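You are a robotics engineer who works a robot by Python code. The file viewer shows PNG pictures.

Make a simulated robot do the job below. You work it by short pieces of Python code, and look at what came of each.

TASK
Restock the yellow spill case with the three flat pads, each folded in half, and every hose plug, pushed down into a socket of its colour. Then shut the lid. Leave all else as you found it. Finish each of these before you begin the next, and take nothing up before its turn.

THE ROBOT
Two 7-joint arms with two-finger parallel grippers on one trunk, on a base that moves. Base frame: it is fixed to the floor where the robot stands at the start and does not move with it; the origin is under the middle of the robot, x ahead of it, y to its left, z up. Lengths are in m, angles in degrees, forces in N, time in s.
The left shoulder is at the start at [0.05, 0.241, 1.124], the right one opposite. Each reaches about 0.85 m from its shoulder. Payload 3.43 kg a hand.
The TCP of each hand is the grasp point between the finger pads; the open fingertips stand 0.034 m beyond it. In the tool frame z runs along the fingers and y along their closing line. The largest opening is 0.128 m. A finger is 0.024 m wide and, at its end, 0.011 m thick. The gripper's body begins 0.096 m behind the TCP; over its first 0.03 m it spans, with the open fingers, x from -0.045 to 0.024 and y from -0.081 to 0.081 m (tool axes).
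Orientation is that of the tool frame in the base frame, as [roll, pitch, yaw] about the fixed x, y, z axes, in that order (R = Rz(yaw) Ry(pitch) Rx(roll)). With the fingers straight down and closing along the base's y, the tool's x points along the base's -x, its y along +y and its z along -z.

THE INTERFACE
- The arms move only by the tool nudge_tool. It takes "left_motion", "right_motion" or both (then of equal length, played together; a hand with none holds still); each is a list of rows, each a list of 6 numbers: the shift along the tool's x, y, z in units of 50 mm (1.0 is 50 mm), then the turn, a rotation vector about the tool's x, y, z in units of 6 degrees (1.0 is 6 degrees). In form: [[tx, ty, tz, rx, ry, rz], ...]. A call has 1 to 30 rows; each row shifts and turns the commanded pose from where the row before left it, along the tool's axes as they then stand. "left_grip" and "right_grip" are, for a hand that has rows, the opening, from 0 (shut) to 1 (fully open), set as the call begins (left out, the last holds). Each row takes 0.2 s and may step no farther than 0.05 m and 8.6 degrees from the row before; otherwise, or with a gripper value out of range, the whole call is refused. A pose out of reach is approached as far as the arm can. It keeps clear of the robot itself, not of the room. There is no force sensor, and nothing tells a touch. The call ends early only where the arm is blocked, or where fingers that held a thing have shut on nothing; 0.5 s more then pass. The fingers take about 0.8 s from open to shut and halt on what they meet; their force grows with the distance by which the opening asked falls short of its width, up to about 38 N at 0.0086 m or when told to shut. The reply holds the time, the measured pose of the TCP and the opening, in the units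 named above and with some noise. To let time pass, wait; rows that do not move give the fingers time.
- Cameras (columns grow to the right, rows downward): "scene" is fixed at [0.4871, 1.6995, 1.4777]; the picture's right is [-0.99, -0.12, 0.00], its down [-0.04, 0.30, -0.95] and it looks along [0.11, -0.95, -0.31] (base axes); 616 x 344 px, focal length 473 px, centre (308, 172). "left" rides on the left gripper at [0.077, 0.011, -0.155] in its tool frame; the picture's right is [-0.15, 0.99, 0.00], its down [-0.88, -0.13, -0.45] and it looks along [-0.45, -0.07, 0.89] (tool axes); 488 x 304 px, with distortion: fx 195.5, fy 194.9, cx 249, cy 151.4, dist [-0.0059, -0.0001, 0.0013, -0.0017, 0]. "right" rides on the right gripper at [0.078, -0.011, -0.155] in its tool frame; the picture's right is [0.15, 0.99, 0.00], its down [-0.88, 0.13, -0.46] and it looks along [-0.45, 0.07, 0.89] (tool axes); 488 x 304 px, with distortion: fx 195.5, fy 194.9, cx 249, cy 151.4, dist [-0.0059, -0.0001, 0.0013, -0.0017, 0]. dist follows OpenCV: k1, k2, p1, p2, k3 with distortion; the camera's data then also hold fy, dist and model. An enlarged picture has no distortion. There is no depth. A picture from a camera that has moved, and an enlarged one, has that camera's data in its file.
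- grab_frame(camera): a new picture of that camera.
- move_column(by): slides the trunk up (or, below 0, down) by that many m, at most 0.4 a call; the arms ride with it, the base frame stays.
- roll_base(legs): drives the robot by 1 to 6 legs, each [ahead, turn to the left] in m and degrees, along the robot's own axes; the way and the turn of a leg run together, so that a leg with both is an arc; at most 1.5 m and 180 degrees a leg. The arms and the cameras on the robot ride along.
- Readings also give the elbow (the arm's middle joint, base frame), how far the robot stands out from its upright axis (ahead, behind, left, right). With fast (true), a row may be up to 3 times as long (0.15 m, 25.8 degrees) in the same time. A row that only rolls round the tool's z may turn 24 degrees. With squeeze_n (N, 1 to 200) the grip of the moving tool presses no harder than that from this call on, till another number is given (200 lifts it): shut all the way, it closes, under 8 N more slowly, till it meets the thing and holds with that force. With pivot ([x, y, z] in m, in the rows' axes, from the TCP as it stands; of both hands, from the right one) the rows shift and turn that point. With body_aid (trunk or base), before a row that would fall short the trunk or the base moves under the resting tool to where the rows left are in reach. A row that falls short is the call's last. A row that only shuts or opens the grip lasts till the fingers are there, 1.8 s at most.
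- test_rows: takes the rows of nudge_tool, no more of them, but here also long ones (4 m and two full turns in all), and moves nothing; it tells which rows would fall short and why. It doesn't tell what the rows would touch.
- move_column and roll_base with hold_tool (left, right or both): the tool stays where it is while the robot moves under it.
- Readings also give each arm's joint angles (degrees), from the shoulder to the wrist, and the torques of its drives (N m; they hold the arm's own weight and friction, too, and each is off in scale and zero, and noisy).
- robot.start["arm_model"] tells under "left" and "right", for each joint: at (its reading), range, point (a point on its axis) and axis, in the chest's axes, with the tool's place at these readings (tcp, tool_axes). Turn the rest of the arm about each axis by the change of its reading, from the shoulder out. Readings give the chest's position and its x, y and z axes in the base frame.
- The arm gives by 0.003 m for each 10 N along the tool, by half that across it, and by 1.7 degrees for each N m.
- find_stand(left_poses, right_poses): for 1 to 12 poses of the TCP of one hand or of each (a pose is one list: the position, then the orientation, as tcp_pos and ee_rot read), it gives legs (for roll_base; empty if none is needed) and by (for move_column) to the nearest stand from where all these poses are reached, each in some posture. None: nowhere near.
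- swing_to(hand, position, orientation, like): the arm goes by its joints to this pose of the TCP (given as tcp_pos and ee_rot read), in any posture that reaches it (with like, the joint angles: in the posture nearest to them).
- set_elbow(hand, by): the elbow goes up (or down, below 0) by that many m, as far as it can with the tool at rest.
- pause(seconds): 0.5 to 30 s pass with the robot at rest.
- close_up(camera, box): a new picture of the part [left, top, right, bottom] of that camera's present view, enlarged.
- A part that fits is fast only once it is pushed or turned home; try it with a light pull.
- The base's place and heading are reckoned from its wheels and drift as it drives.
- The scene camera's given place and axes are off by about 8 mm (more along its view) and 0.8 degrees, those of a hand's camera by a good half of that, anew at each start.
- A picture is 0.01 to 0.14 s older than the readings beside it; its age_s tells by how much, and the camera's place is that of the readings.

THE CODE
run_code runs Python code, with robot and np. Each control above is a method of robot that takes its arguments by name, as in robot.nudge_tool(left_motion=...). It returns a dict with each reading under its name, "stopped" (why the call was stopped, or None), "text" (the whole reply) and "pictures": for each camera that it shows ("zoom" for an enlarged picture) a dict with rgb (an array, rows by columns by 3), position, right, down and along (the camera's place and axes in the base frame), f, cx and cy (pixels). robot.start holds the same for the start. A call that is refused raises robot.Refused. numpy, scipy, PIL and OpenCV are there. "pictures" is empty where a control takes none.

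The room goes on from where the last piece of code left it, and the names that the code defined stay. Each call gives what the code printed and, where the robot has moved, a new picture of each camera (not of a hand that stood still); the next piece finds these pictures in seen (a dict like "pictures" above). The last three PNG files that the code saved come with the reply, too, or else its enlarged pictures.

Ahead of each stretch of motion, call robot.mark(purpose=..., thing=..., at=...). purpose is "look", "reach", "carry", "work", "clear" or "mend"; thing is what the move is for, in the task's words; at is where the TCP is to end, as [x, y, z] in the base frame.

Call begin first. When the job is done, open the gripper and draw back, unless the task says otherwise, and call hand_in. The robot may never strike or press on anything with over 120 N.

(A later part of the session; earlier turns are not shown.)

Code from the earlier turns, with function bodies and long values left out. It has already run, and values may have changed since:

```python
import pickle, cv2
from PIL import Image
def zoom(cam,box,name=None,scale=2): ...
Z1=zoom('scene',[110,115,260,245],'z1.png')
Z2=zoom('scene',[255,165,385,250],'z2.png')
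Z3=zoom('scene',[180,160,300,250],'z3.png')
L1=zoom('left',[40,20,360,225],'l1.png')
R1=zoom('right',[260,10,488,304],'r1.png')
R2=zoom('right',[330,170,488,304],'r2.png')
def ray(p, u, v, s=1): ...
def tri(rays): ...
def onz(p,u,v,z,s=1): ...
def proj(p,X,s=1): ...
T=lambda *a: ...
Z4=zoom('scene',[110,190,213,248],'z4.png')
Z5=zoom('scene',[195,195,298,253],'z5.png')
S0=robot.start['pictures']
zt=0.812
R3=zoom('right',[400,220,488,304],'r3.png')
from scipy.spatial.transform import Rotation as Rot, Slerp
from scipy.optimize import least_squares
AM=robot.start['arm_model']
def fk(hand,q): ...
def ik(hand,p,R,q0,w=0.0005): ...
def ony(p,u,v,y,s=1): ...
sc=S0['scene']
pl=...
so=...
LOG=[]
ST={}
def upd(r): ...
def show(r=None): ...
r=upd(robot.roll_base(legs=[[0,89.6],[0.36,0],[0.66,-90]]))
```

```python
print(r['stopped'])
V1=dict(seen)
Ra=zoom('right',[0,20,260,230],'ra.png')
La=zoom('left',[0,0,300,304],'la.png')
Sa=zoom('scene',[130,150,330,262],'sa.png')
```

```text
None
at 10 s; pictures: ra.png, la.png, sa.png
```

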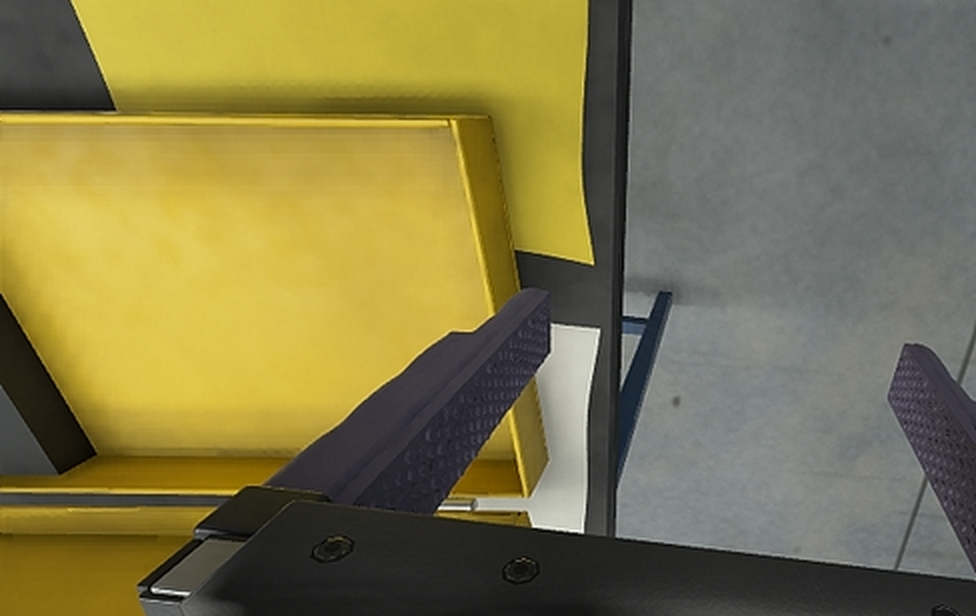

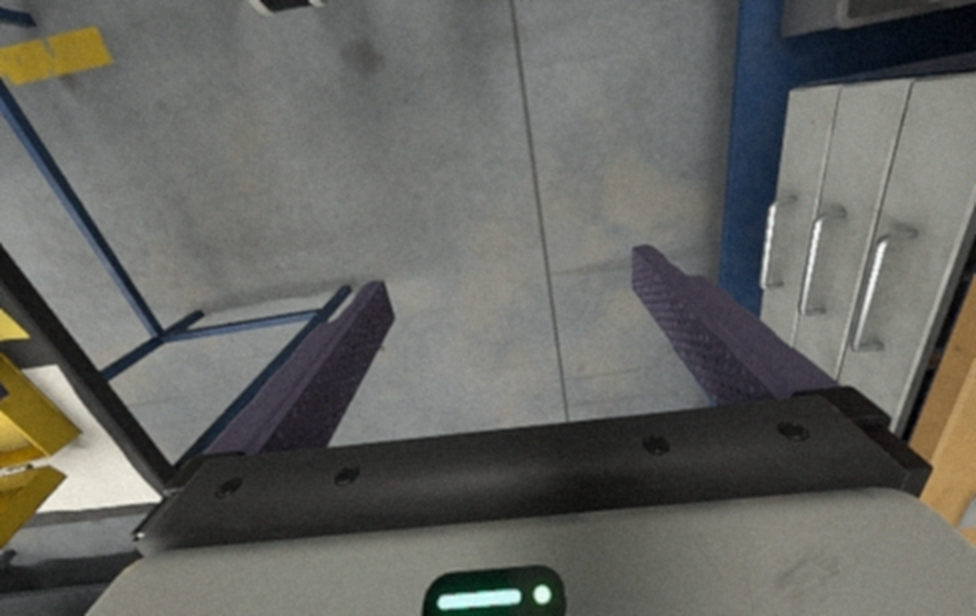

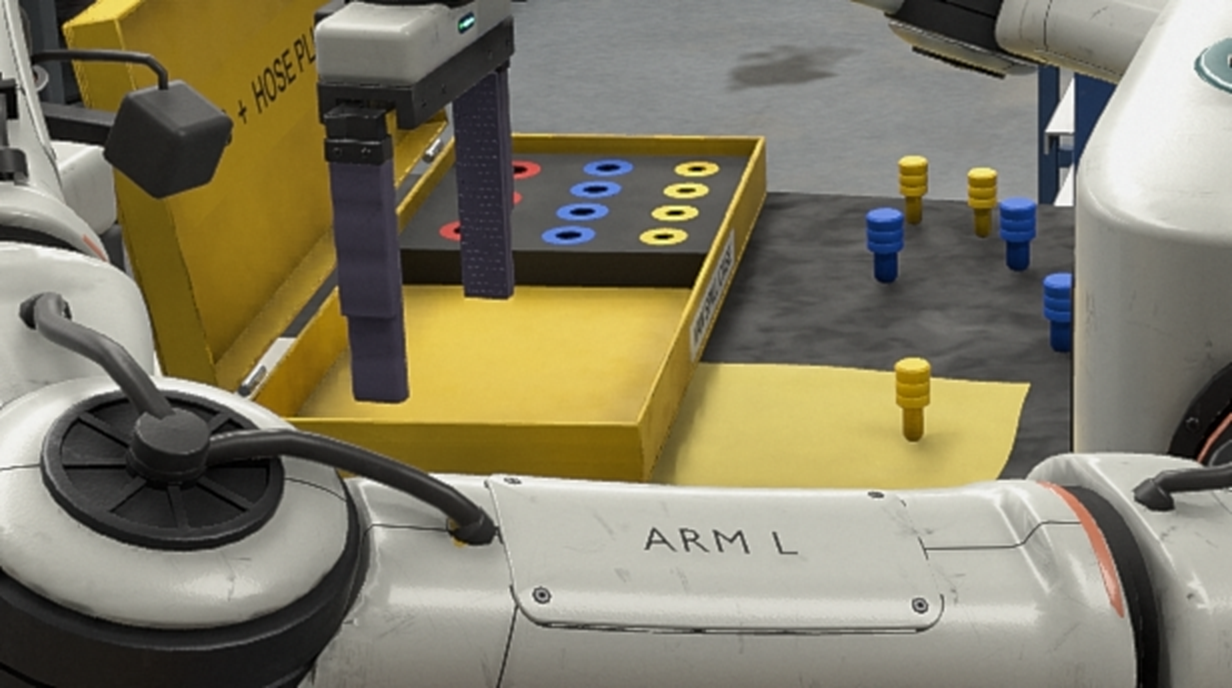

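```python
print('case near-front top',onz(Ra,452,121,0.859,2),'bottom',onz(Ra,491,116,0.818,2),'near-back top',onz(Ra,527,497,0.859,2),'bottom',onz(Ra,549,457,0.818,2))
print('front wall top',onz(Ra,2,124,0.859,2),'back wall top',onz(Ra,2,490,0.859,2),'foam floor',onz(Ra,97,456,0.821,2))
print('yellow corner',onz(Ra,594,265,0.815,2),'white corner',onz(Ra,601,329,0.815,2), 'table edge',onz(Ra,617,2,zt,2),onz(Ra,608,530,zt,2))
print('tri check'); 
T((La,80,433),(Ra,549,457)); T((La,52,456),(Ra,527,497)); T((La,56,365),(Ra,601,329))
print('cabinet', onz(La,742,0,0,2),onz(La,720,280,0,2), 'foot',onz(La,285,8,0.08,2),'legs',onz(La,346,289,0,2),onz(La,199,314,0,2))
# inverse kinematics screening
def Rz(a): return Rot.from_euler('z',a,degrees=True).as_matrix()
def toolR(camdir,tilt=0,lean=0):
    # camdir: azimuth (deg) of tool +x (camera side) when the fingers point down.
    # tilt: about tool y; >0 brings the body towards the camera side. lean: about tool x; >0 brings the body towards tool +y
    x=np.array([np.cos(np.radians(camdir)),np.sin(np.radians(camdir)),0]); z=np.array([0,0,-1.]); y=np.cross(z,x)
    R=np.c_[x,y,z]
    return R@Rot.from_euler('y',-tilt,degrees=True).as_matrix()@Rot.from_euler('x',lean,degrees=True).as_matrix()
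print(toolR(180), toolR(180,30)[:,2], toolR(180,0,30)[:,2])
def ikw(hand,base,p,R,q0=None,cz=1.2):
    c=np.array([base[0],base[1],cz]); B=Rz(base[2])
    q,e=ik(hand,B.T@(np.array(p)-c),B.T@R,np.array(AM[hand]['at']) if q0 is None else q0)
    pts=fk(hand,q)[2]@B.T+c
    return q,e,pts
u=np.array([-0.098,0.995,0]); 
for S in [(0.70,0.66),(0.74,0.64),(0.70,0.70)]:
  print('stand',S)
  for nm,h,pL,cL,pR,cR in [('grey',-110,(0.63,0.243,0.846),0,(0.48,0.247,0.846),180),('greyy',-110,(0.557,0.17,0.846),-90,(0.557,0.32,0.846),90),
                         ('tray',-50,(1.04,0.245,0.99),95,(1.055,0.095,0.99),275),('tray',-40,(1.04,0.245,0.99),95,(1.055,0.095,0.99),275)]:
    for hand,p,c in (('left',pL,cL),('right',pR,cR)):
        q,e,pts=ikw(hand,(*S,h),p,toolR(c))
        print(nm,h,hand,q.round(0),round(e,4),'elbow',pts[3].round(2))
```

```text
case near-front top [0.8964 0.3136 0.859 ] bottom [0.8952 0.3164 0.818 ] near-back top [1.1129 0.3324 0.859 ] bottom [1.1098 0.3351 0.818 ]
front wall top [0.9166 0.1059 0.859 ] back wall top [1.1367 0.0027 0.859 ] foam floor [1.1346 0.025  0.821 ]
yellow corner [0.971  0.3683 0.815 ] white corner [1.0116 0.372  0.815 ] table edge [0.8382 0.3815 0.812 ] [1.1778 0.3745 0.812 ]
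tri check
(array([1.1095, 0.3362, 0.8235]), [0.003, 0.003])
(array([1.1141, 0.3323, 0.8596]), [0.0013, 0.0013])
(array([1.0115, 0.3725, 0.8179]), [0.0009, 0.0009])
cabinet [0.731  1.5943 0.    ] [1.4963 1.5771 0.    ] foot [0.5426 0.5076 0.08  ] legs [1.2766 0.3328 0.    ] [ 1.2643 -0.2076  0.    ]
[[-1.  0.  0.]
 [ 0.  1.  0.]
 [ 0.  0. -1.]] [ 0.5   -0.    -0.866] [-0.    -0.5   -0.866]
stand (0.7, 0.66)
grey -110 left [ 79.  26. -99. 101.  78. -79.   7.] 0.0 elbow [0.92 0.23 1.14]
grey -110 right [ 114.    3. -145.  110. -109.   33. -170.] 0.07 elbow [0.35 0.42 1.31]
greyy -110 left [ 81.  11. -98.  72.  84. -78. -98.] 0.0 elbow [0.84 0.23 1.15]
greyy -110 right [  61.   17.  -81.  104. -117.   96. -117.] 0.0 elbow [0.3  0.47 1.06]
tray -50 left [ 92.   3. -88.  61.  91. -93.  23.] 0.0 elbow [1.11 0.54 1.21]
tray -50 right [ 110.   20. -145.   74. -162.  -19. -170.] 0.1767 elbow [0.66 0.19 1.28]
tray -40 left [ 93. -16. -89.  40.  92. -92.  11.] 0.0 elbow [1.05 0.55 1.21]
tray -40 right [ 111.   35. -145.   86. -162.   -8. -170.] 0.189 elbow [0.67 0.15 1.28]
stand (0.74, 0.64)
grey -110 left [ 79.  18. -99.  97.  78. -79.  11.] 0.0 elbow [0.92 0.21 1.14]
grey -110 right [ 113.   11. -145.  114. -114.   38. -170.] 0.072 elbow [0.35 0.42 1.3 ]
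greyy -110 left [ 80.   4. -98.  66.  85. -78. -96.] 0.0 elbow [0.85 0.22 1.15]
greyy -110 right [  60.   25.  -80.  111. -116.   96. -118.] 0.0 elbow [0.3  0.48 1.06]
tray -50 left [ 92.   4. -88.  71.  91. -93.  32.] 0.0 elbow [1.16 0.52 1.21]
tray -50 right [ 114.   25. -145.   89. -162.   -7. -170.] 0.178 elbow [0.67 0.16 1.3 ]
tray -40 left [ 93. -12. -89.  56.  92. -92.  22.] 0.0 elbow [1.11 0.54 1.21]
tray -40 right [ 121.   28. -145.  116. -142.   41. -170.] 0.1924 elbow [0.72 0.16 1.33]
stand (0.7, 0.7)
grey -110 left [ 80.  26. -98.  94.  80. -79.  -0.] 0.0 elbow [0.92 0.27 1.15]
grey -110 right [ 112.    2. -145.  104. -110.   32. -170.] 0.0826 elbow [0.36 0.46 1.3 ]
greyy -110 left [  80.    9.  -97.   61.   85.  -78. -107.] 0.0 elbow [0.83 0.27 1.14]
greyy -110 right [  64.   13.  -81.   94. -115.   94. -122.] 0.0 elbow [0.31 0.49 1.07]
tray -50 left [ 93.  -8. -89.  41.  91. -92.  14.] 0.0 elbow [1.07 0.54 1.21]
tray -50 right [ 104.   19. -145.   58. -162.  -33. -170.] 0.1802 elbow [0.66 0.22 1.26]
tray -40 left [ 93. -21. -90.  30.  92. -88.   6.] 0.0173 elbow [1.03 0.57 1.21]
tray -40 right [  84.   18. -145.    4. -162.  -84. -158.] 0.1801 elbow [0.75 0.23 1.15]
at 10 s; pictures: none, as the robot has not moved
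```

```python
def pose(hand,s=None):
    s=s or ST
    return np.array(s[hand+'_tcp_pos'],float), Rot.from_euler('xyz',s[hand+'_ee_rot'],degrees=True).as_matrix()
CMD={}
def sync(*hands):
    for h in hands or ('left','right'): CMD[h]=pose(h)
sync()
def interp(a,b,n,ease=False):
    s=np.arange(1,n+1)/n
    if ease: s=0.5*s+0.5*(3*s*s-2*s**3)
    rv=Rot.from_matrix(a[1].T@b[1]).as_rotvec()
    return [(a[0]+(np.array(b[0])-a[0])*t, a[1]@Rot.from_rotvec(rv*t).as_matrix()) for t in s]
def torows(start,poses):
    rows=[];p,R=start
    for p2,R2 in poses:
        rows.append([float(x) for x in np.r_[R.T@(np.array(p2)-p)/0.05, np.degrees(Rot.from_matrix(R.T@R2).as_rotvec())/6]]); p,R=np.array(p2),R2
    return rows
def chain(hand,wps,start=None):
    # wps: (p,R,n[,ease])
    a=start or CMD[hand]; out=[]
    for w in wps:
        b=(np.array(w[0],float),a[1] if w[1] is None else w[1])
        out+=interp(a,b,w[2],len(w)>3 and w[3]); a=b
    return out
def play(left=None,right=None,test=False,**kw):
    a={}
    if left: a['left_motion']=torows(CMD['left'],left)
    if right: a['right_motion']=torows(CMD['right'],right)
    if test:
        r=robot.test_rows(**a); print(r['text']); return r
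    r=upd(robot.nudge_tool(**a,**kw))
    for h,l in (('left',left),('right',right)):
        if l:
            CMD[h]=l[-1]; p,R=pose(h)
            print(h,'at',p,'err mm',((p-CMD[h][0])*1000).round(1),'deg',np.degrees(Rot.from_matrix(R@CMD[h][1].T).as_rotvec()).round(1),'w',ST[h+'_width'],'q',ST[h+'_joint angles'])
    if r['stopped']: print('STOPPED',r['stopped'])
    ex=[l for l in r['text'].split('\n') if not l.startswith(('t:','left_','right_','trunk travel','robot x','stands out','chest '))]
    if ex: print(ex)
    LOG.append(dict(ST,pictures=r.get('pictures')))
    return r
def basepose():
    return np.array(ST['robot x, y, heading'],float)
def rel2w(b,p,R):
    B=Rz(b[2]); return B@np.array(p)+np.array([b[0],b[1],0]), B@R
def w2rel(b,p,R):
    B=Rz(b[2]); return B.T@(np.array(p)-np.array([b[0],b[1],0])), B.T@R
S=(0.71,0.66,-110)
qR=np.array([85,40,-80,90,-97,90,104.]); qL=np.array([85,30,-95,90,85,-85,7.])
for z in (1.02,0.846):
  for hand,p,c,q0 in (('left',(0.632,0.243,z),-2,qL),('right',(0.482,0.247,z),178,qR)):
    q,e,pts=ikw(hand,S,p,toolR(c),q0,cz=1.195); print(hand,z,q.round(0),round(e,4),pts[3].round(2), w2rel(S,pts[3],np.eye(3))[0])
for h in (-45,-55):
  for x,z,ln in ((1.075,1.0,0),(1.0,0.86,40)):
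    for hand,p,R,q0 in (('left',(x-0.007,0.245,z),toolR(95.6,0,-ln),qL),('right',(x+0.007,0.095,z),toolR(275.6,0,ln),qR)):
        q,e,pts=ikw(hand,(S[0],S[1],h),p,R,q0,cz=1.195); print(h,hand,z,q.round(0),round(e,4),pts[3].round(2),R[:,2])
```

```text
left 1.02 [ 96.  26. -86. 103.  97. -95.   6.] 0.0 [0.93 0.22 1.23] [0.3363 0.3571 1.2276]
right 1.02 [ 91.  23. -80.  92. -89. 100. 141.] 0.0 [0.27 0.45 1.2 ] [ 0.3436 -0.3424  1.2027]
left 0.846 [ 80.  25. -98. 100.  79. -79.   5.] 0.0 [0.93 0.22 1.14] [0.3351 0.3521 1.1412]
right 0.846 [  72.   22.  -87.   89. -106.   86.  139.] 0.0 [0.28 0.47 1.11] [ 0.3309 -0.3405  1.1073]
-45 left 1.0 [ 94.  -6. -88.  49.  92. -94.  15.] 0.0 [1.1  0.54 1.22] [ 0.  0. -1.]
-45 right 1.0 [ 94.  -6. -85.   8. -94.  92.  53.] 0.0074 [0.83 0.27 1.22] [ 0.  0. -1.]
-45 left 0.86 [  66.  -21.  -90.   57.   35. -105.   35.] 0.0235 [1.01 0.52 1.08] [ 0.6397  0.0627 -0.766 ]
-45 right 0.86 [ 60.  46. -72.  80. -93.  45.  64.] 0.0 [0.57 0.16 1.09] [ 0.6397  0.0627 -0.766 ]
-55 left 1.0 [ 94.  12. -89.  67.  93. -93.  25.] 0.0 [1.15 0.53 1.22] [ 0.  0. -1.]
-55 right 1.0 [ 93. -16. -85.   8. -94.  86.  53.] 0.0351 [0.79 0.3  1.21] [ 0.  0. -1.]
-55 left 0.86 [  80.  -18. -110.   56.   65. -100.   48.] 0.0 [1.01 0.46 1.14] [ 0.6397  0.0627 -0.766 ]
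-55 right 0.86 [ 63.  28. -71.  66. -93.  50.  56.] 0.0 [0.58 0.2  1.07] [ 0.6397  0.0627 -0.766 ]
at 10 s; pictures: none, as the robot has not moved
```

```python
def margin(hand,q):
    rg=np.array(AM[hand]['range']); m=np.minimum(q-rg[:,0],rg[:,1]-q); m[3]-=15
    return m.min()
for Sx,Sy in [(0.74,0.66),(0.76,0.63),(0.78,0.66),(0.80,0.63),(0.84,0.66)]:
    out=[]
    for h in (-105,-115,-125):
        ms=[]
        for hand,p,c,q0 in (('left',(0.632,0.243,.846),-2,qL),('right',(0.482,0.247,.846),178,qR)):
            q,e,pts=ikw(hand,(Sx,Sy,h),p,toolR(c),q0,cz=1.195); ms.append(margin(hand,q)-1000*e)
        out.append((h,np.round(ms)))
    print((Sx,Sy),'pick',out)
    out=[]
    for h in (-50,-60,-70):
        ms=[]
        for x,z,ln in ((1.085,1.0,15),(1.0,0.86,40)):
            for hand,p,R,q0 in (('left',(x-0.007,0.245,z),toolR(95.6,0,-ln),qL),('right',(x+0.007,0.095,z),toolR(275.6,0,ln),qR)):
                q,e,pts=ikw(hand,(Sx,Sy,h),p,R,q0,cz=1.195); ms.append(margin(hand,q)-1000*e)
        out.append((h,np.round(ms)))
    print('    place',out)
```

```text
(0.74, 0.66) pick [(-105, array([35., 30.])), (-115, array([29., 29.])), (-125, array([19., 27.]))]
    place [(-50, array([ 18.,  25., -13.,  50.])), (-60, array([ 16., -19.,   8.,  48.])), (-70, array([ 15., -40.,   8.,  29.]))]
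(0.76, 0.63) pick [(-105, array([32., 27.])), (-115, array([28., 29.])), (-125, array([18., 29.]))]
    place [(-50, array([17., 31., -6., 39.])), (-60, array([15., 19.,  8., 52.])), (-70, array([ 14., -16.,   6.,  37.]))]
(0.78, 0.66) pick [(-105, array([28., 31.])), (-115, array([35., 30.])), (-125, array([26., 30.]))]
    place [(-50, array([ 17.,  30., -29.,  43.])), (-60, array([15., 16.,  2., 55.])), (-70, array([ 14., -25.,   7.,  38.]))]
(0.8, 0.63) pick [(-105, array([24., 28.])), (-115, array([35., 30.])), (-125, array([26., 30.]))]
    place [(-50, array([ 16.,  30., -24.,  34.])), (-60, array([15., 31.,  3., 45.])), (-70, array([14.,  8.,  5., 45.]))]
(0.84, 0.66) pick [(-105, array([16., 32.])), (-115, array([30., 31.])), (-125, array([36., 31.]))]
    place [(-50, array([ 10.,  30., -57.,  36.])), (-60, array([ 15.,  30., -20.,  47.])), (-70, array([14., 15.,  6., 49.]))]
at 10 s; pictures: none, as the robot has not moved
```

```python
S=(0.77,0.63,-112)
def pre(dz):
    b=basepose()
    tl=rel2w(b,*w2rel(S,(0.632,0.243,1.02+dz),toolR(-2)))
    tr=rel2w(b,*w2rel(S,(0.482,0.247,1.02+dz),toolR(178)))
    n=30
    Lp=interp(CMD['left'],tl,n,True)
    p0,R0=CMD['right']
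    a0=np.degrees(np.arctan2(R0[1,0],R0[0,0])); a1=np.degrees(np.arctan2(tr[1][1,0],tr[1][0,0]))
    da=-((a0-a1)%360); print('right turn',da)
    s=np.arange(1,n+1)/n; e=3*s*s-2*s**3
    Rp=[(p0+(tr[0]-p0)*e[i]**1.5, toolR(a0+da*s[i])) for i in range(n)]
    return Lp,Rp
Lp,Rp=pre(-0.03)
r=play(Lp,Rp,test=True)
```

```text
right turn -249.90000000000003
every row is in reach
at 10 s; pictures: scene
```

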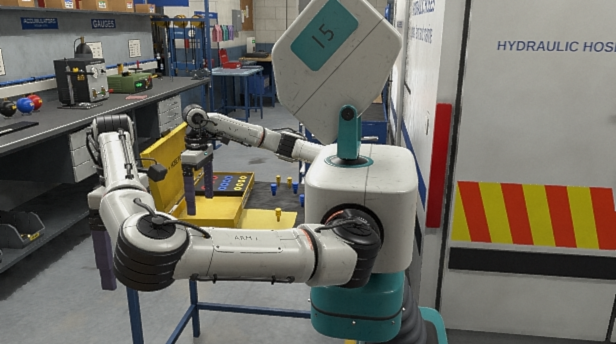

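```python
robot.mark(purpose='reach',thing='grey pad',at=[0.632,0.243,1.02])
r=upd(robot.move_column(by=0.07)); sync()
Lp,Rp=pre(0.0)
r=play(Lp,Rp,left_grip=0.47,right_grip=0.47)
print(ST['left_elbow'],ST['right_elbow'],ST['chest position'],ST['stands out'])
ok=not r['stopped'] and all(np.linalg.norm(pose(h)[0]-CMD[h][0])<0.01 for h in CMD)
if ok:
    r=upd(robot.roll_base(legs=[[0.238,0],[0.192,-108.9]])); sync(); print(r['text'])
```

```text
right turn -249.8
left at [0.8545 0.7771 1.0206] err mm [-0.6  0.4  0.6] deg [ 0.  -0.1  0. ] w 0.0599 q [97.5, 16.5, -87.4, 98.2, 97.7, -93.7, 12.1]
right at [0.8998 0.6337 1.021 ] err mm [-0.1  0.2  1. ] deg [-0.2  0.   0.1] w 0.06 q [95.8, 31.6, -86.3, 96.7, -84.3, 96.3, 135.6]
["left joints allow a turn about the tool's z of: [180.0, -160.0]", "right joints allow a turn about the tool's z of: [30.0, -300.0]"]
[0.809, 1.073, 1.235] [0.745, 0.379, 1.223] [0.4431, 0.7826, 1.1943] [0.53, 0.28, 0.36, 0.45]
t: 24.2
left_tcp_pos: [0.6417, 0.2389, 1.0208]
left_ee_rot: [-180.0, -0.2, -1.5]
left_width: 0.0599
left_joint angles: [97.4, 16.3, -87.3, 97.8, 97.8, -94.0, 12.0]
left_joint torques: [12.3, 0.02, 6.83, -0.71, -0.05, 0.0, 0.02]
left_elbow: [0.936, 0.189, 1.235]
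right_tcp_pos: [0.4912, 0.2423, 1.0211]
right_ee_rot: [180.0, -0.1, 178.1]
right_width: 0.06
right_joint angles: [95.7, 31.9, -86.2, 97.0, -84.3, 96.2, 135.9]
right_joint torques: [11.37, -0.12, 5.14, 0.93, 0.13, -0.12, -0.13]
right_elbow: [0.298, 0.47, 1.223]
trunk travel left (down, up): [-0.366, 0.035]
robot x, y, heading: [0.7764, 0.6276, -111.6]
stands out: [0.53, 0.28, 0.36, 0.45]
chest position: [0.7775, 0.6279, 1.1945]
chest axes: [[-0.3669, -0.9303, 0.0], [0.9303, -0.3669, -0.0003], [0.0003, -0.0001, 1.0]]
cut short: leg 2
at 24 s; pictures: scene, right, left
```

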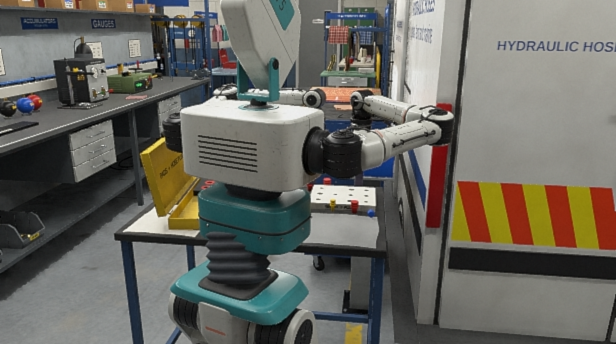

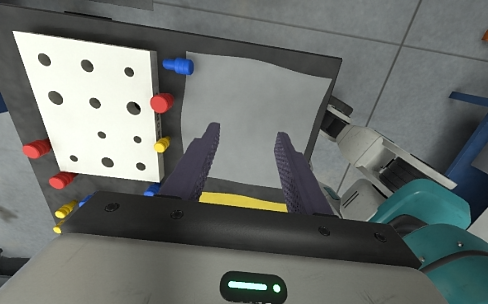

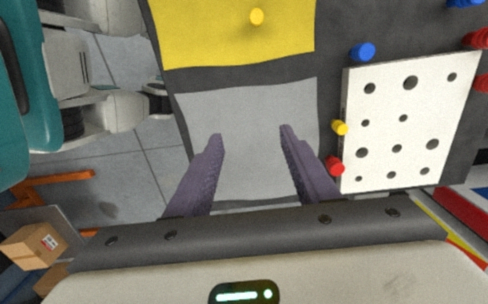

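```python
V2=dict(seen)
Rb=zoom('right',[10,10,350,225],'rb.png',scale=3)
Lb=zoom('left',[145,0,488,215],'lb.png',scale=3)
Sb=zoom('scene',[285,170,395,255],'sb.png')
```

```text
at 24 s; pictures: rb.png, lb.png, sb.png
```

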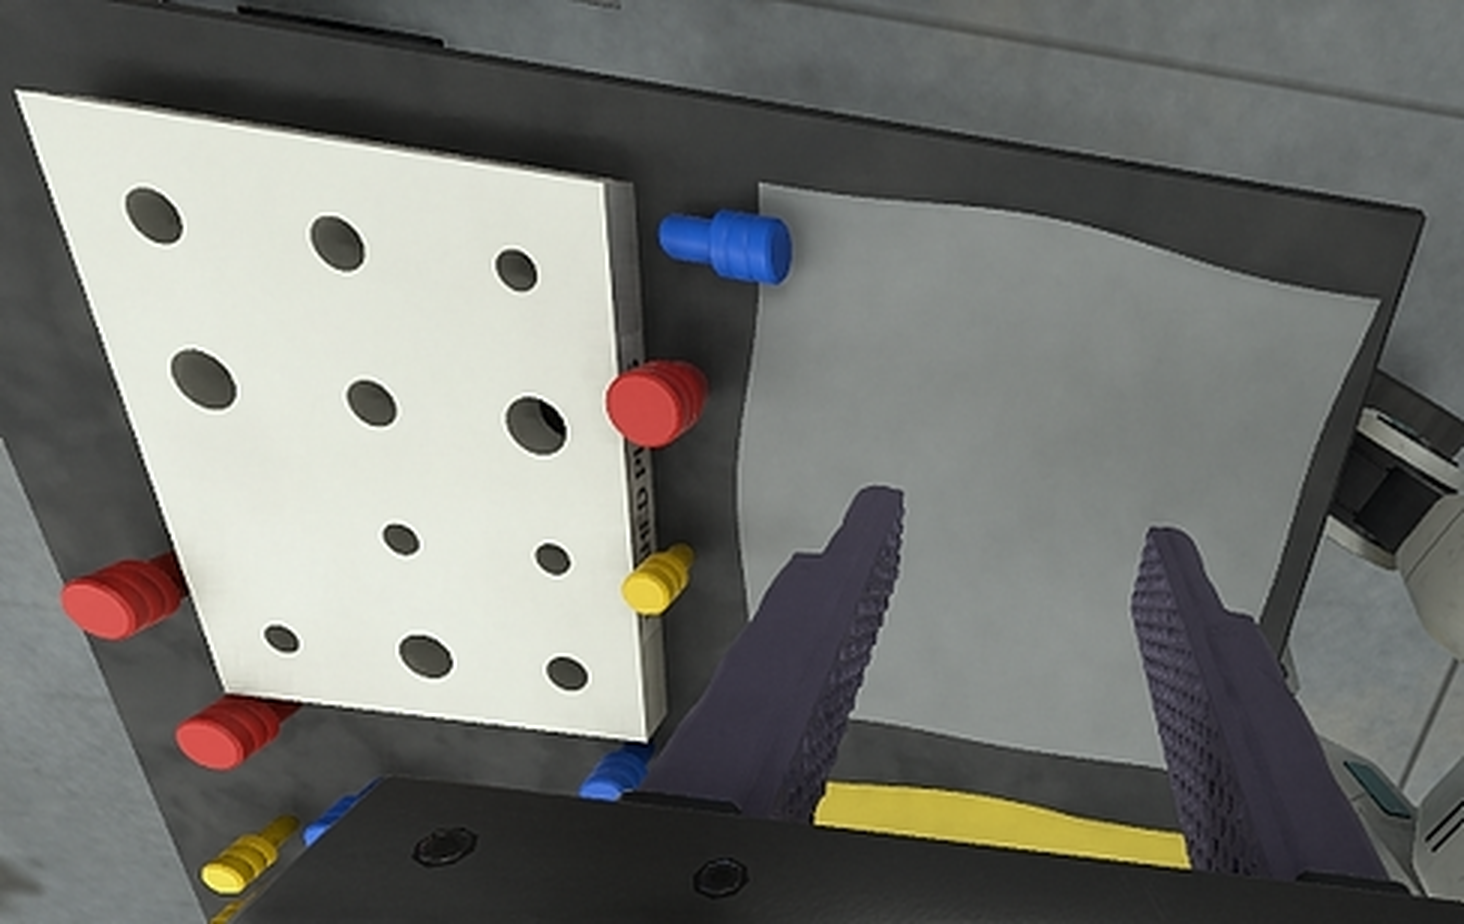

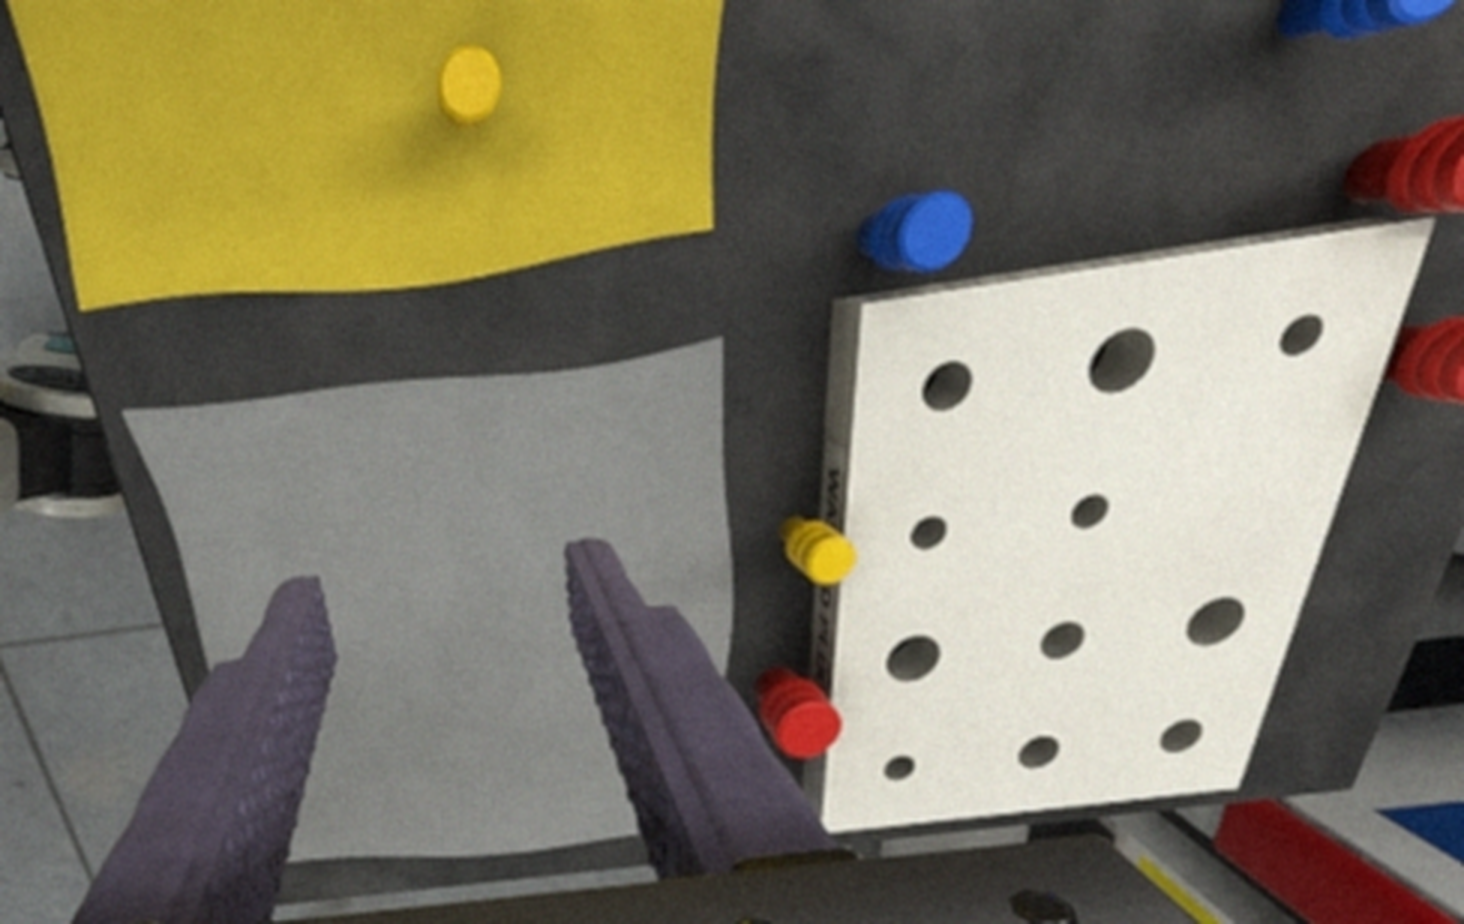

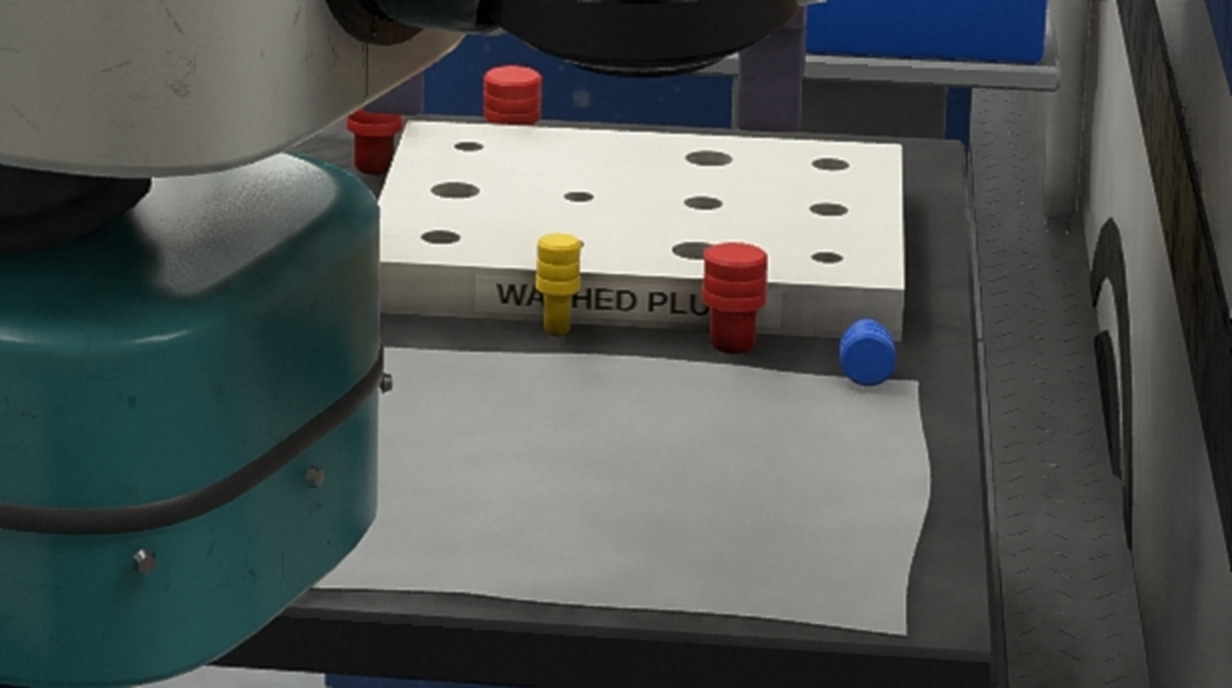

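```python
hR=[(154,215),(338,243),(516,270),(203,378),(372,403),(536,425),(401,539),(553,558),(282,638),(426,656),(567,673)]
hL=[(1181,735),(1039,751),(899,767),(1215,620),(1062,640),(913,657),(1089,510),(928,532),(1301,334),(1122,360),(947,385)]
for a,b in zip(hR,hL): print(tri([ray(Rb,*a,3),ray(Lb,*b,3)]))
print('yellow corner',tri([ray(Rb,827,783,3),ray(Lb,713,230,3)]))
print('rack corner top',tri([ray(Rb,647,738,3),ray(Lb,861,303,3)]),'bottom',tri([ray(Rb,665,715,3),ray(Lb,835,301,3)]))
print('red top',tri([ray(Rb,644,405,3),ray(Lb,808,727,3)]),'yellow top',tri([ray(Rb,648,591,3),ray(Lb,828,559,3)]))
for z in (0.815,):
    print('grey R',onz(Rb,760,183,z,3),onz(Rb,1381,299,z,3),onz(Rb,738,490,z,3),onz(Rb,1305,480,z,3))
    print('grey L',onz(Lb,722,337,z,3),onz(Lb,123,410,z,3),onz(Lb,733,600,z,3),onz(Lb,180,580,z,3))
    print('table',onz(Rb,1423,210,0.812,3),onz(Rb,1300,600,0.812,3),onz(Lb,60,260,0.812,3))
print('blue lying',onz(Rb,775,252,0.825,3),onz(Rb,664,235,0.823,3),'y4',onz(Lb,470,78,0.861,3))
```

```text
(array([ 0.4584, -0.0747,  0.8526]), [0.0026, 0.0026])
(array([ 0.4603, -0.0118,  0.8528]), [0.0023, 0.0023])
(array([0.462 , 0.0512, 0.8533]), [0.0014, 0.0014])
(array([ 0.5162, -0.0778,  0.8508]), [0.0023, 0.0023])
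(array([ 0.5181, -0.0137,  0.8522]), [0.002, 0.002])
(array([0.5198, 0.0486, 0.8513]), [0.0015, 0.0015])
(array([ 0.5765, -0.0163,  0.8506]), [0.0017, 0.0017])
(array([0.5779, 0.0469, 0.8506]), [0.0013, 0.0013])
(array([ 0.633 , -0.0818,  0.8496]), [0.0021, 0.0021])
(array([ 0.6348, -0.0185,  0.8499]), [0.0017, 0.0017])
(array([0.6366, 0.0446, 0.8497]), [0.0012, 0.0012])
yellow corner (array([0.7031, 0.1445, 0.8367]), [0.0176, 0.0176])
rack corner top (array([0.6713, 0.0769, 0.8471]), [0.0008, 0.0008]) bottom (array([0.671 , 0.0782, 0.8277]), [0.0008, 0.0008])
red top (array([0.502 , 0.0996, 0.868 ]), [0.0008, 0.0008]) yellow top (array([0.5802, 0.0936, 0.8671]), [0.0008, 0.0008])
grey R [0.4247 0.1305 0.815 ] [0.4383 0.3825 0.815 ] [0.5514 0.1167 0.815 ] [0.5173 0.372  0.815 ]
grey L [0.6633 0.1172 0.815 ] [0.6777 0.3711 0.815 ] [0.5432 0.1142 0.815 ] [0.5983 0.3714 0.815 ]
table [0.4044 0.3901 0.812 ] [0.5782 0.387  0.812 ] [0.7377 0.3771 0.812 ]
blue lying [0.4479 0.1384 0.825 ] [0.4469 0.0952 0.823 ] y4 [0.7622 0.2085 0.861 ]
at 24 s; pictures: none, as the robot has not moved
```

```python
def norm_xy(p,u,v,s=1):
    u=(u+0.5)/s; v=(v+0.5)/s
    if 'dist' in p:
        K=np.array([[p['f'],0,p['cx']],[0,p.get('fy',p['f']),p['cy']],[0,0,1]])
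        return cv2.undistortPoints(np.array([[[u,v]]],float),K,np.array(p['dist'],float))[0,0]
    return np.array([(u-p['cx'])/p['f'],(v-p['cy'])/p['f']])
def camnom(p):
    M=np.c_[p['right'],p['down'],p['along']]; U,_,Vt=np.linalg.svd(M); return np.array(p['position'],float),U@Vt
def blob(p,u,v,s,rad,dark=True):
    # refine centre of a dark hole on a light face; returns coords at scale 1
    g=p['rgb'].astype(float).mean(2); u=(u+.5)/s-.5; v=(v+.5)/s-.5
    k=4; x0=max(int(u-rad),0); y0=max(int(v-rad),0)
    w=cv2.resize(g[y0:int(v+rad)+1,x0:int(u+rad)+1],None,fx=k,fy=k,interpolation=cv2.INTER_CUBIC)
    c=(int((v-y0+.5)*k),int((u-x0+.5)*k))
    th=(np.percentile(w,75)+w[c])/2
    n,lab=cv2.connectedComponents((w<th).astype(np.uint8)); ys,xs=np.nonzero(lab==lab[c])
    return (xs.mean()+.5)/k-.5+x0,(ys.mean()+.5)/k-.5+y0
OBS=[]  # (cam, epoch, picture, name, xy, sigma)
def ob(cam,ep,p,name,u,v,s=1,sig=0.002): OBS.append((cam,ep,camnom(p),name,norm_xy(p,u,v,s),sig))
for i,(a,b) in enumerate(zip(hR,hL)):
    ob('right',2,Rb,'h%d'%i,*blob(Rb,*a,3,18),sig=0.0007); ob('left',2,Lb,'h%d'%i,*blob(Lb,*b,3,18),sig=0.0007)
hS={0:(992,205),1:(990,250),2:(989,298),3:(870,199),4:(865,243),6:(741,237),8:(630,187),9:(617,231),10:(602,277)}
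for i,a in hS.items(): ob('scene',0,Z2,'h%d'%i,*blob(Z2,*a,2,16),sig=0.0004)
hL0={0:(201,289),1:(296,276),2:(393,264),3:(240,372),4:(329,361),10:(465,492)}
for i,a in hL0.items(): ob('left',0,L1,'h%d'%i,*blob(L1,*a,2,13),sig=0.001)
hR0={0:(757,161),1:(839,175),2:(918,189),3:(719,238),4:(796,250),5:(869,262),6:(758,314),7:(827,324),9:(727,368),10:(790,377)}
for i,a in hR0.items(): ob('right',0,R1,'h%d'%i,*blob(R1,*a,2,11),sig=0.001)
for nm,l in {'g0':[('scene',0,Z2,1080,422,2),('left',0,L1,514,173,2),('right',2,Rb,760,183,3)],
 'g1':[('scene',0,Z2,1067,674,2),('left',0,L1,914,128,2),('right',2,Rb,1381,299,3)],
 'g2':[('scene',0,Z2,424,629,2),('left',0,L1,884,466,2),('left',2,Lb,123,410,3)],
 'g3':[('scene',0,Z2,523,387,2),('left',0,L1,575,491,2),('right',0,R2,656,126,2),('left',2,Lb,722,337,3)],
 'p0':[('scene',0,Z2,433,384,2),('left',0,L1,588,529,2),('right',0,R2,617,190,2),('left',2,Lb,713,230,3)],
 'p1':[('scene',0,Z2,319,627,2),('left',0,L1,886,505,2),('left',2,Lb,81,311,3)],
 'p2':[('scene',0,Z5,152,497,2),('right',1,Ra,594,265,2)],
 'w1':[('scene',0,Z4,1013,555,2),('right',1,Ra,601,329,2),('left',1,La,56,365,2)],
 'c0':[('scene',0,Z5,464,285,2),('right',0,R3,718,475,2),('right',1,Ra,452,121,2)],
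 'c1':[('scene',0,Z4,691,335,2),('right',1,Ra,527,497,2),('left',1,La,52,456,2)],
 'rt':[('right',2,Rb,644,405,3),('left',2,Lb,808,727,3),('scene',0,Z2,897,293,2)],
 'yt':[('right',2,Rb,648,591,3),('left',2,Lb,828,559,3),('scene',0,Z2,721,283,2)],
 'y4':[('left',2,Lb,470,78,3),('scene',0,Z2,278,358,2),('right',0,R3,690,205,2)]}.items():
    for c,e,p,u_,v_,s_ in l: ob(c,e,p,nm,u_,v_,s_,sig=0.0008 if c=='scene' else 0.003)
CAL={c:np.zeros(6) for c in('left','right','scene')}; PTS={}; EP={}
def BA(anchor=0,level=(['h%d'%i for i in range(11)],['g0','g1','g2','g3','p0','p1']),fixed={},verbose=True,epsig=(0.01,0.01,0.01,0.0005,0.001,0.001)):
    names=sorted({o[3] for o in OBS}-set(fixed)); eps=sorted({o[1] for o in OBS}-{anchor},key=str); cams=['left','right','scene']
    for n in names:
        if n not in PTS:
            PTS[n]=tri([(o[2][0],(lambda d:d/np.linalg.norm(d))(o[2][1]@np.r_[o[4],1])) for o in OBS if o[3]==n])[0]
    x0=np.r_[np.concatenate([CAL[c] for c in cams]),np.concatenate([EP.get(e,np.zeros(6)) for e in eps]),np.concatenate([PTS[n] for n in names])]
    ci=np.array([cams.index(o[0]) for o in OBS]); ei=np.array([eps.index(o[1]) if o[1]!=anchor else len(eps) for o in OBS])
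    alln=names+list(fixed); ni=np.array([alln.index(o[3]) for o in OBS]); FX=np.array(list(fixed.values())).reshape(-1,3)
    O=np.array([o[2][0] for o in OBS]); M=np.array([o[2][1] for o in OBS]); xy=np.array([o[4] for o in OBS]); sg=np.array([o[5] for o in OBS])
    C0=np.array([0.8,0.2,0.83])
    def f(x):
        C=x[:18].reshape(3,6); E=np.r_[x[18:18+6*len(eps)].reshape(-1,6),np.zeros((1,6))]; P=np.r_[x[18+6*len(eps):].reshape(-1,3),FX]
        Ee=E[ei]; X=Rot.from_rotvec(Ee[:,[4,5,2]]).apply(P[ni]-C0)+C0+Ee[:,[0,1,3]]
        Y=np.einsum('nji,nj->ni',M,X-O)-C[ci,:3]; Y=Rot.from_rotvec(C[ci,3:]).inv().apply(Y)
        res=[((Y[:,:2]/Y[:,2:]-xy)/sg[:,None]).ravel(),(C[:2]/np.array([.003]*3+[.006]*3)).ravel(),C[2]/np.array([.006,.006,.012,.01,.01,.01]),(E[:-1]/np.array(epsig)).ravel()]
        for g in level:
            z=P[[alln.index(n) for n in g if n in alln],2]; res.append((z-z.mean())/0.0004)
        return np.concatenate(res)
    s=least_squares(f,x0,x_scale=0.01,loss='soft_l1',f_scale=2)
    x=s.x; cov=np.linalg.inv(s.jac.T@s.jac); sd=np.sqrt(np.diag(cov))
    for i,c in enumerate(cams): CAL[c]=x[6*i:6*i+6]
    for i,e in enumerate(eps): EP[e]=x[18+6*i:24+6*i]
    k=18+6*len(eps)
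    for i,n in enumerate(names): PTS[n]=x[k+3*i:k+3*i+3]
    rr=np.linalg.norm(s.fun[:2*len(OBS)].reshape(-1,2),axis=1)
    if verbose:
        print('rms',np.sqrt((rr**2).mean()),'worst',[(OBS[i][0],OBS[i][1],OBS[i][3],round(rr[i],1)) for i in np.argsort(-rr)[:5]])
        for i,c in enumerate(cams): print(c,(CAL[c][:3]*1000).round(1),np.degrees(CAL[c][3:]).round(2),'sd',(sd[6*i:6*i+3]*1000).round(1),np.degrees(sd[6*i+3:6*i+6]).round(2))
        for e in eps: print('epoch',e,EP[e])
    return {n:sd[k+3*i:k+3*i+3] for i,n in enumerate(names)}
sd=BA(anchor=2)
for n in PTS: print(n,PTS[n],sd[n])
```

```text
rms 0.37594984208086807 worst [('scene', 0, 'rt', np.float64(1.3)), ('right', 0, 'y4', np.float64(1.3)), ('right', 2, 'rt', np.float64(0.9)), ('left', 2, 'rt', np.float64(0.8)), ('left', 2, 'y4', np.float64(0.8))]
left [-2.5 -1.8 -0.2] [ 0.6  -0.12 -0.29] sd [1.4 1.6 2.1] [0.11 0.1  0.15]
right [ 3.6 -3.  -2.7] [ 0.03 -0.26 -0.36] sd [1.3 1.5 2. ] [0.1  0.09 0.15]
scene [-1.6  2.1 -5.1] [ 0.36  0.36 -0.32] sd [4.8 4.2 8.8] [0.13 0.15 0.14]
epoch 0 [-0.0028 -0.0076  0.0122  0.0003  0.0002  0.0002]
epoch 1 [-0.0041  0.0037  0.0032 -0.     -0.      0.0001]
c0 [0.8975 0.3117 0.8619] [0.002  0.0022 0.0029]
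c1 [1.115  0.3303 0.8608] [0.0032 0.0038 0.0032]
g0 [0.4212 0.1321 0.818 ] [0.0013 0.002  0.0028]
g1 [0.4341 0.3825 0.8181] [0.0009 0.0011 0.0028]
g2 [0.6828 0.3724 0.818 ] [0.0011 0.0011 0.0028]
g3 [0.6696 0.121  0.818 ] [0.0014 0.002  0.0028]
h0 [ 0.4576 -0.083   0.842 ] [0.0017 0.0028 0.0028]
h1 [ 0.4592 -0.0181  0.8421] [0.0015 0.0025 0.0028]
h10 [0.6405 0.0423 0.842 ] [0.0014 0.0022 0.0028]
h2 [0.4608 0.0469 0.8422] [0.0013 0.0022 0.0028]
h3 [ 0.5175 -0.0846  0.842 ] [0.0016 0.0028 0.0028]
h4 [ 0.5191 -0.0195  0.8421] [0.0015 0.0025 0.0028]
h5 [0.5207 0.0453 0.8421] [0.0013 0.0022 0.0028]
h6 [ 0.579  -0.0211  0.8421] [0.0015 0.0025 0.0028]
h7 [0.5806 0.0439 0.8421] [0.0013 0.0022 0.0028]
h8 [ 0.6372 -0.0875  0.8421] [0.0017 0.0029 0.0028]
h9 [ 0.6389 -0.0227  0.842 ] [0.0016 0.0025 0.0028]
p0 [0.7099 0.1239 0.8181] [0.0015 0.002  0.0028]
p1 [0.7231 0.3758 0.8181] [0.0012 0.0012 0.0028]
p2 [0.9717 0.3664 0.819 ] [0.0025 0.0029 0.0034]
rt [0.5025 0.0978 0.8599] [0.0014 0.0021 0.003 ]
w1 [1.0122 0.37   0.8191] [0.0027 0.0031 0.0032]
y4 [0.7666 0.2113 0.8625] [0.0015 0.0017 0.0029]
yt [0.5826 0.0923 0.8598] [0.0014 0.0021 0.003 ]
at 24 s; pictures: none, as the robot has not moved
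```

```python
def cam(p,name):
    O,M=camnom(p); c=CAL[name]
    return O+M@c[:3], M@Rot.from_rotvec(c[3:]).as_matrix()
def cray(name,p,u,v,s=1):
    O,M=cam(p,name); d=M@np.r_[norm_xy(p,u,v,s),1]; return O,d/np.linalg.norm(d)
def cz(name,p,u,v,z,s=1):
    o,d=cray(name,p,u,v,s); return o+d*(z-o[2])/d[2]
def cproj(name,p,X,s=1):
    O,M=cam(p,name); Y=M.T@(np.array(X,float)-O); x,y=Y[:2]/Y[2]
    if 'dist' in p:
        k1,k2,p1,p2,k3=p['dist']; r2=x*x+y*y; k=1+k1*r2+k2*r2*r2
        x,y=x*k+2*p1*x*y+p2*(r2+2*x*x), y*k+p1*(r2+2*y*y)+2*p2*x*y
    return np.array([(x*p['f']+p['cx'])*s-.5,(y*p.get('fy',p['f'])+p['cy'])*s-.5])
robot.mark(purpose='reach',thing='grey pad',at=[0.627,0.245,0.852])
r=play(chain('left',[((0.627,0.245,0.866),toolR(-2),7,1)]),chain('right',[((0.477,0.250,0.866),toolR(178),7,1)]))
print(ST['left_joint torques'],ST['right_joint torques'])
Rc=zoom('right',[40,20,440,270],'rc.png',scale=3)
Lc=zoom('left',[60,20,460,270],'lc.png',scale=3)
Sc=zoom('scene',[285,170,395,255],'sc.png')
```

```text
left at [0.6267 0.2452 0.8662] err mm [-0.3  0.2  0.2] deg [ 0.1  0.1 -0.1] w 0.0599 q [83.0, 13.0, -98.5, 94.4, 82.4, -80.4, 12.1]
right at [0.4769 0.2497 0.865 ] err mm [-0.1 -0.3 -1. ] deg [0.1 0.1 0.1] w 0.06 q [80.7, 33.9, -94.6, 96.9, -99.0, 81.4, 134.4]
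["left joints allow a turn about the tool's z of: [180.0, -160.0]", "right joints allow a turn about the tool's z of: [40.0, -300.0]"]
[12.87, -0.6, 6.79, 0.56, -0.09, -0.05, 0.06] [11.56, 0.13, 5.27, 2.71, 0.13, -0.21, -0.08]
at 26 s; pictures: scene, right, left, rc.png, lc.png, sc.png
```

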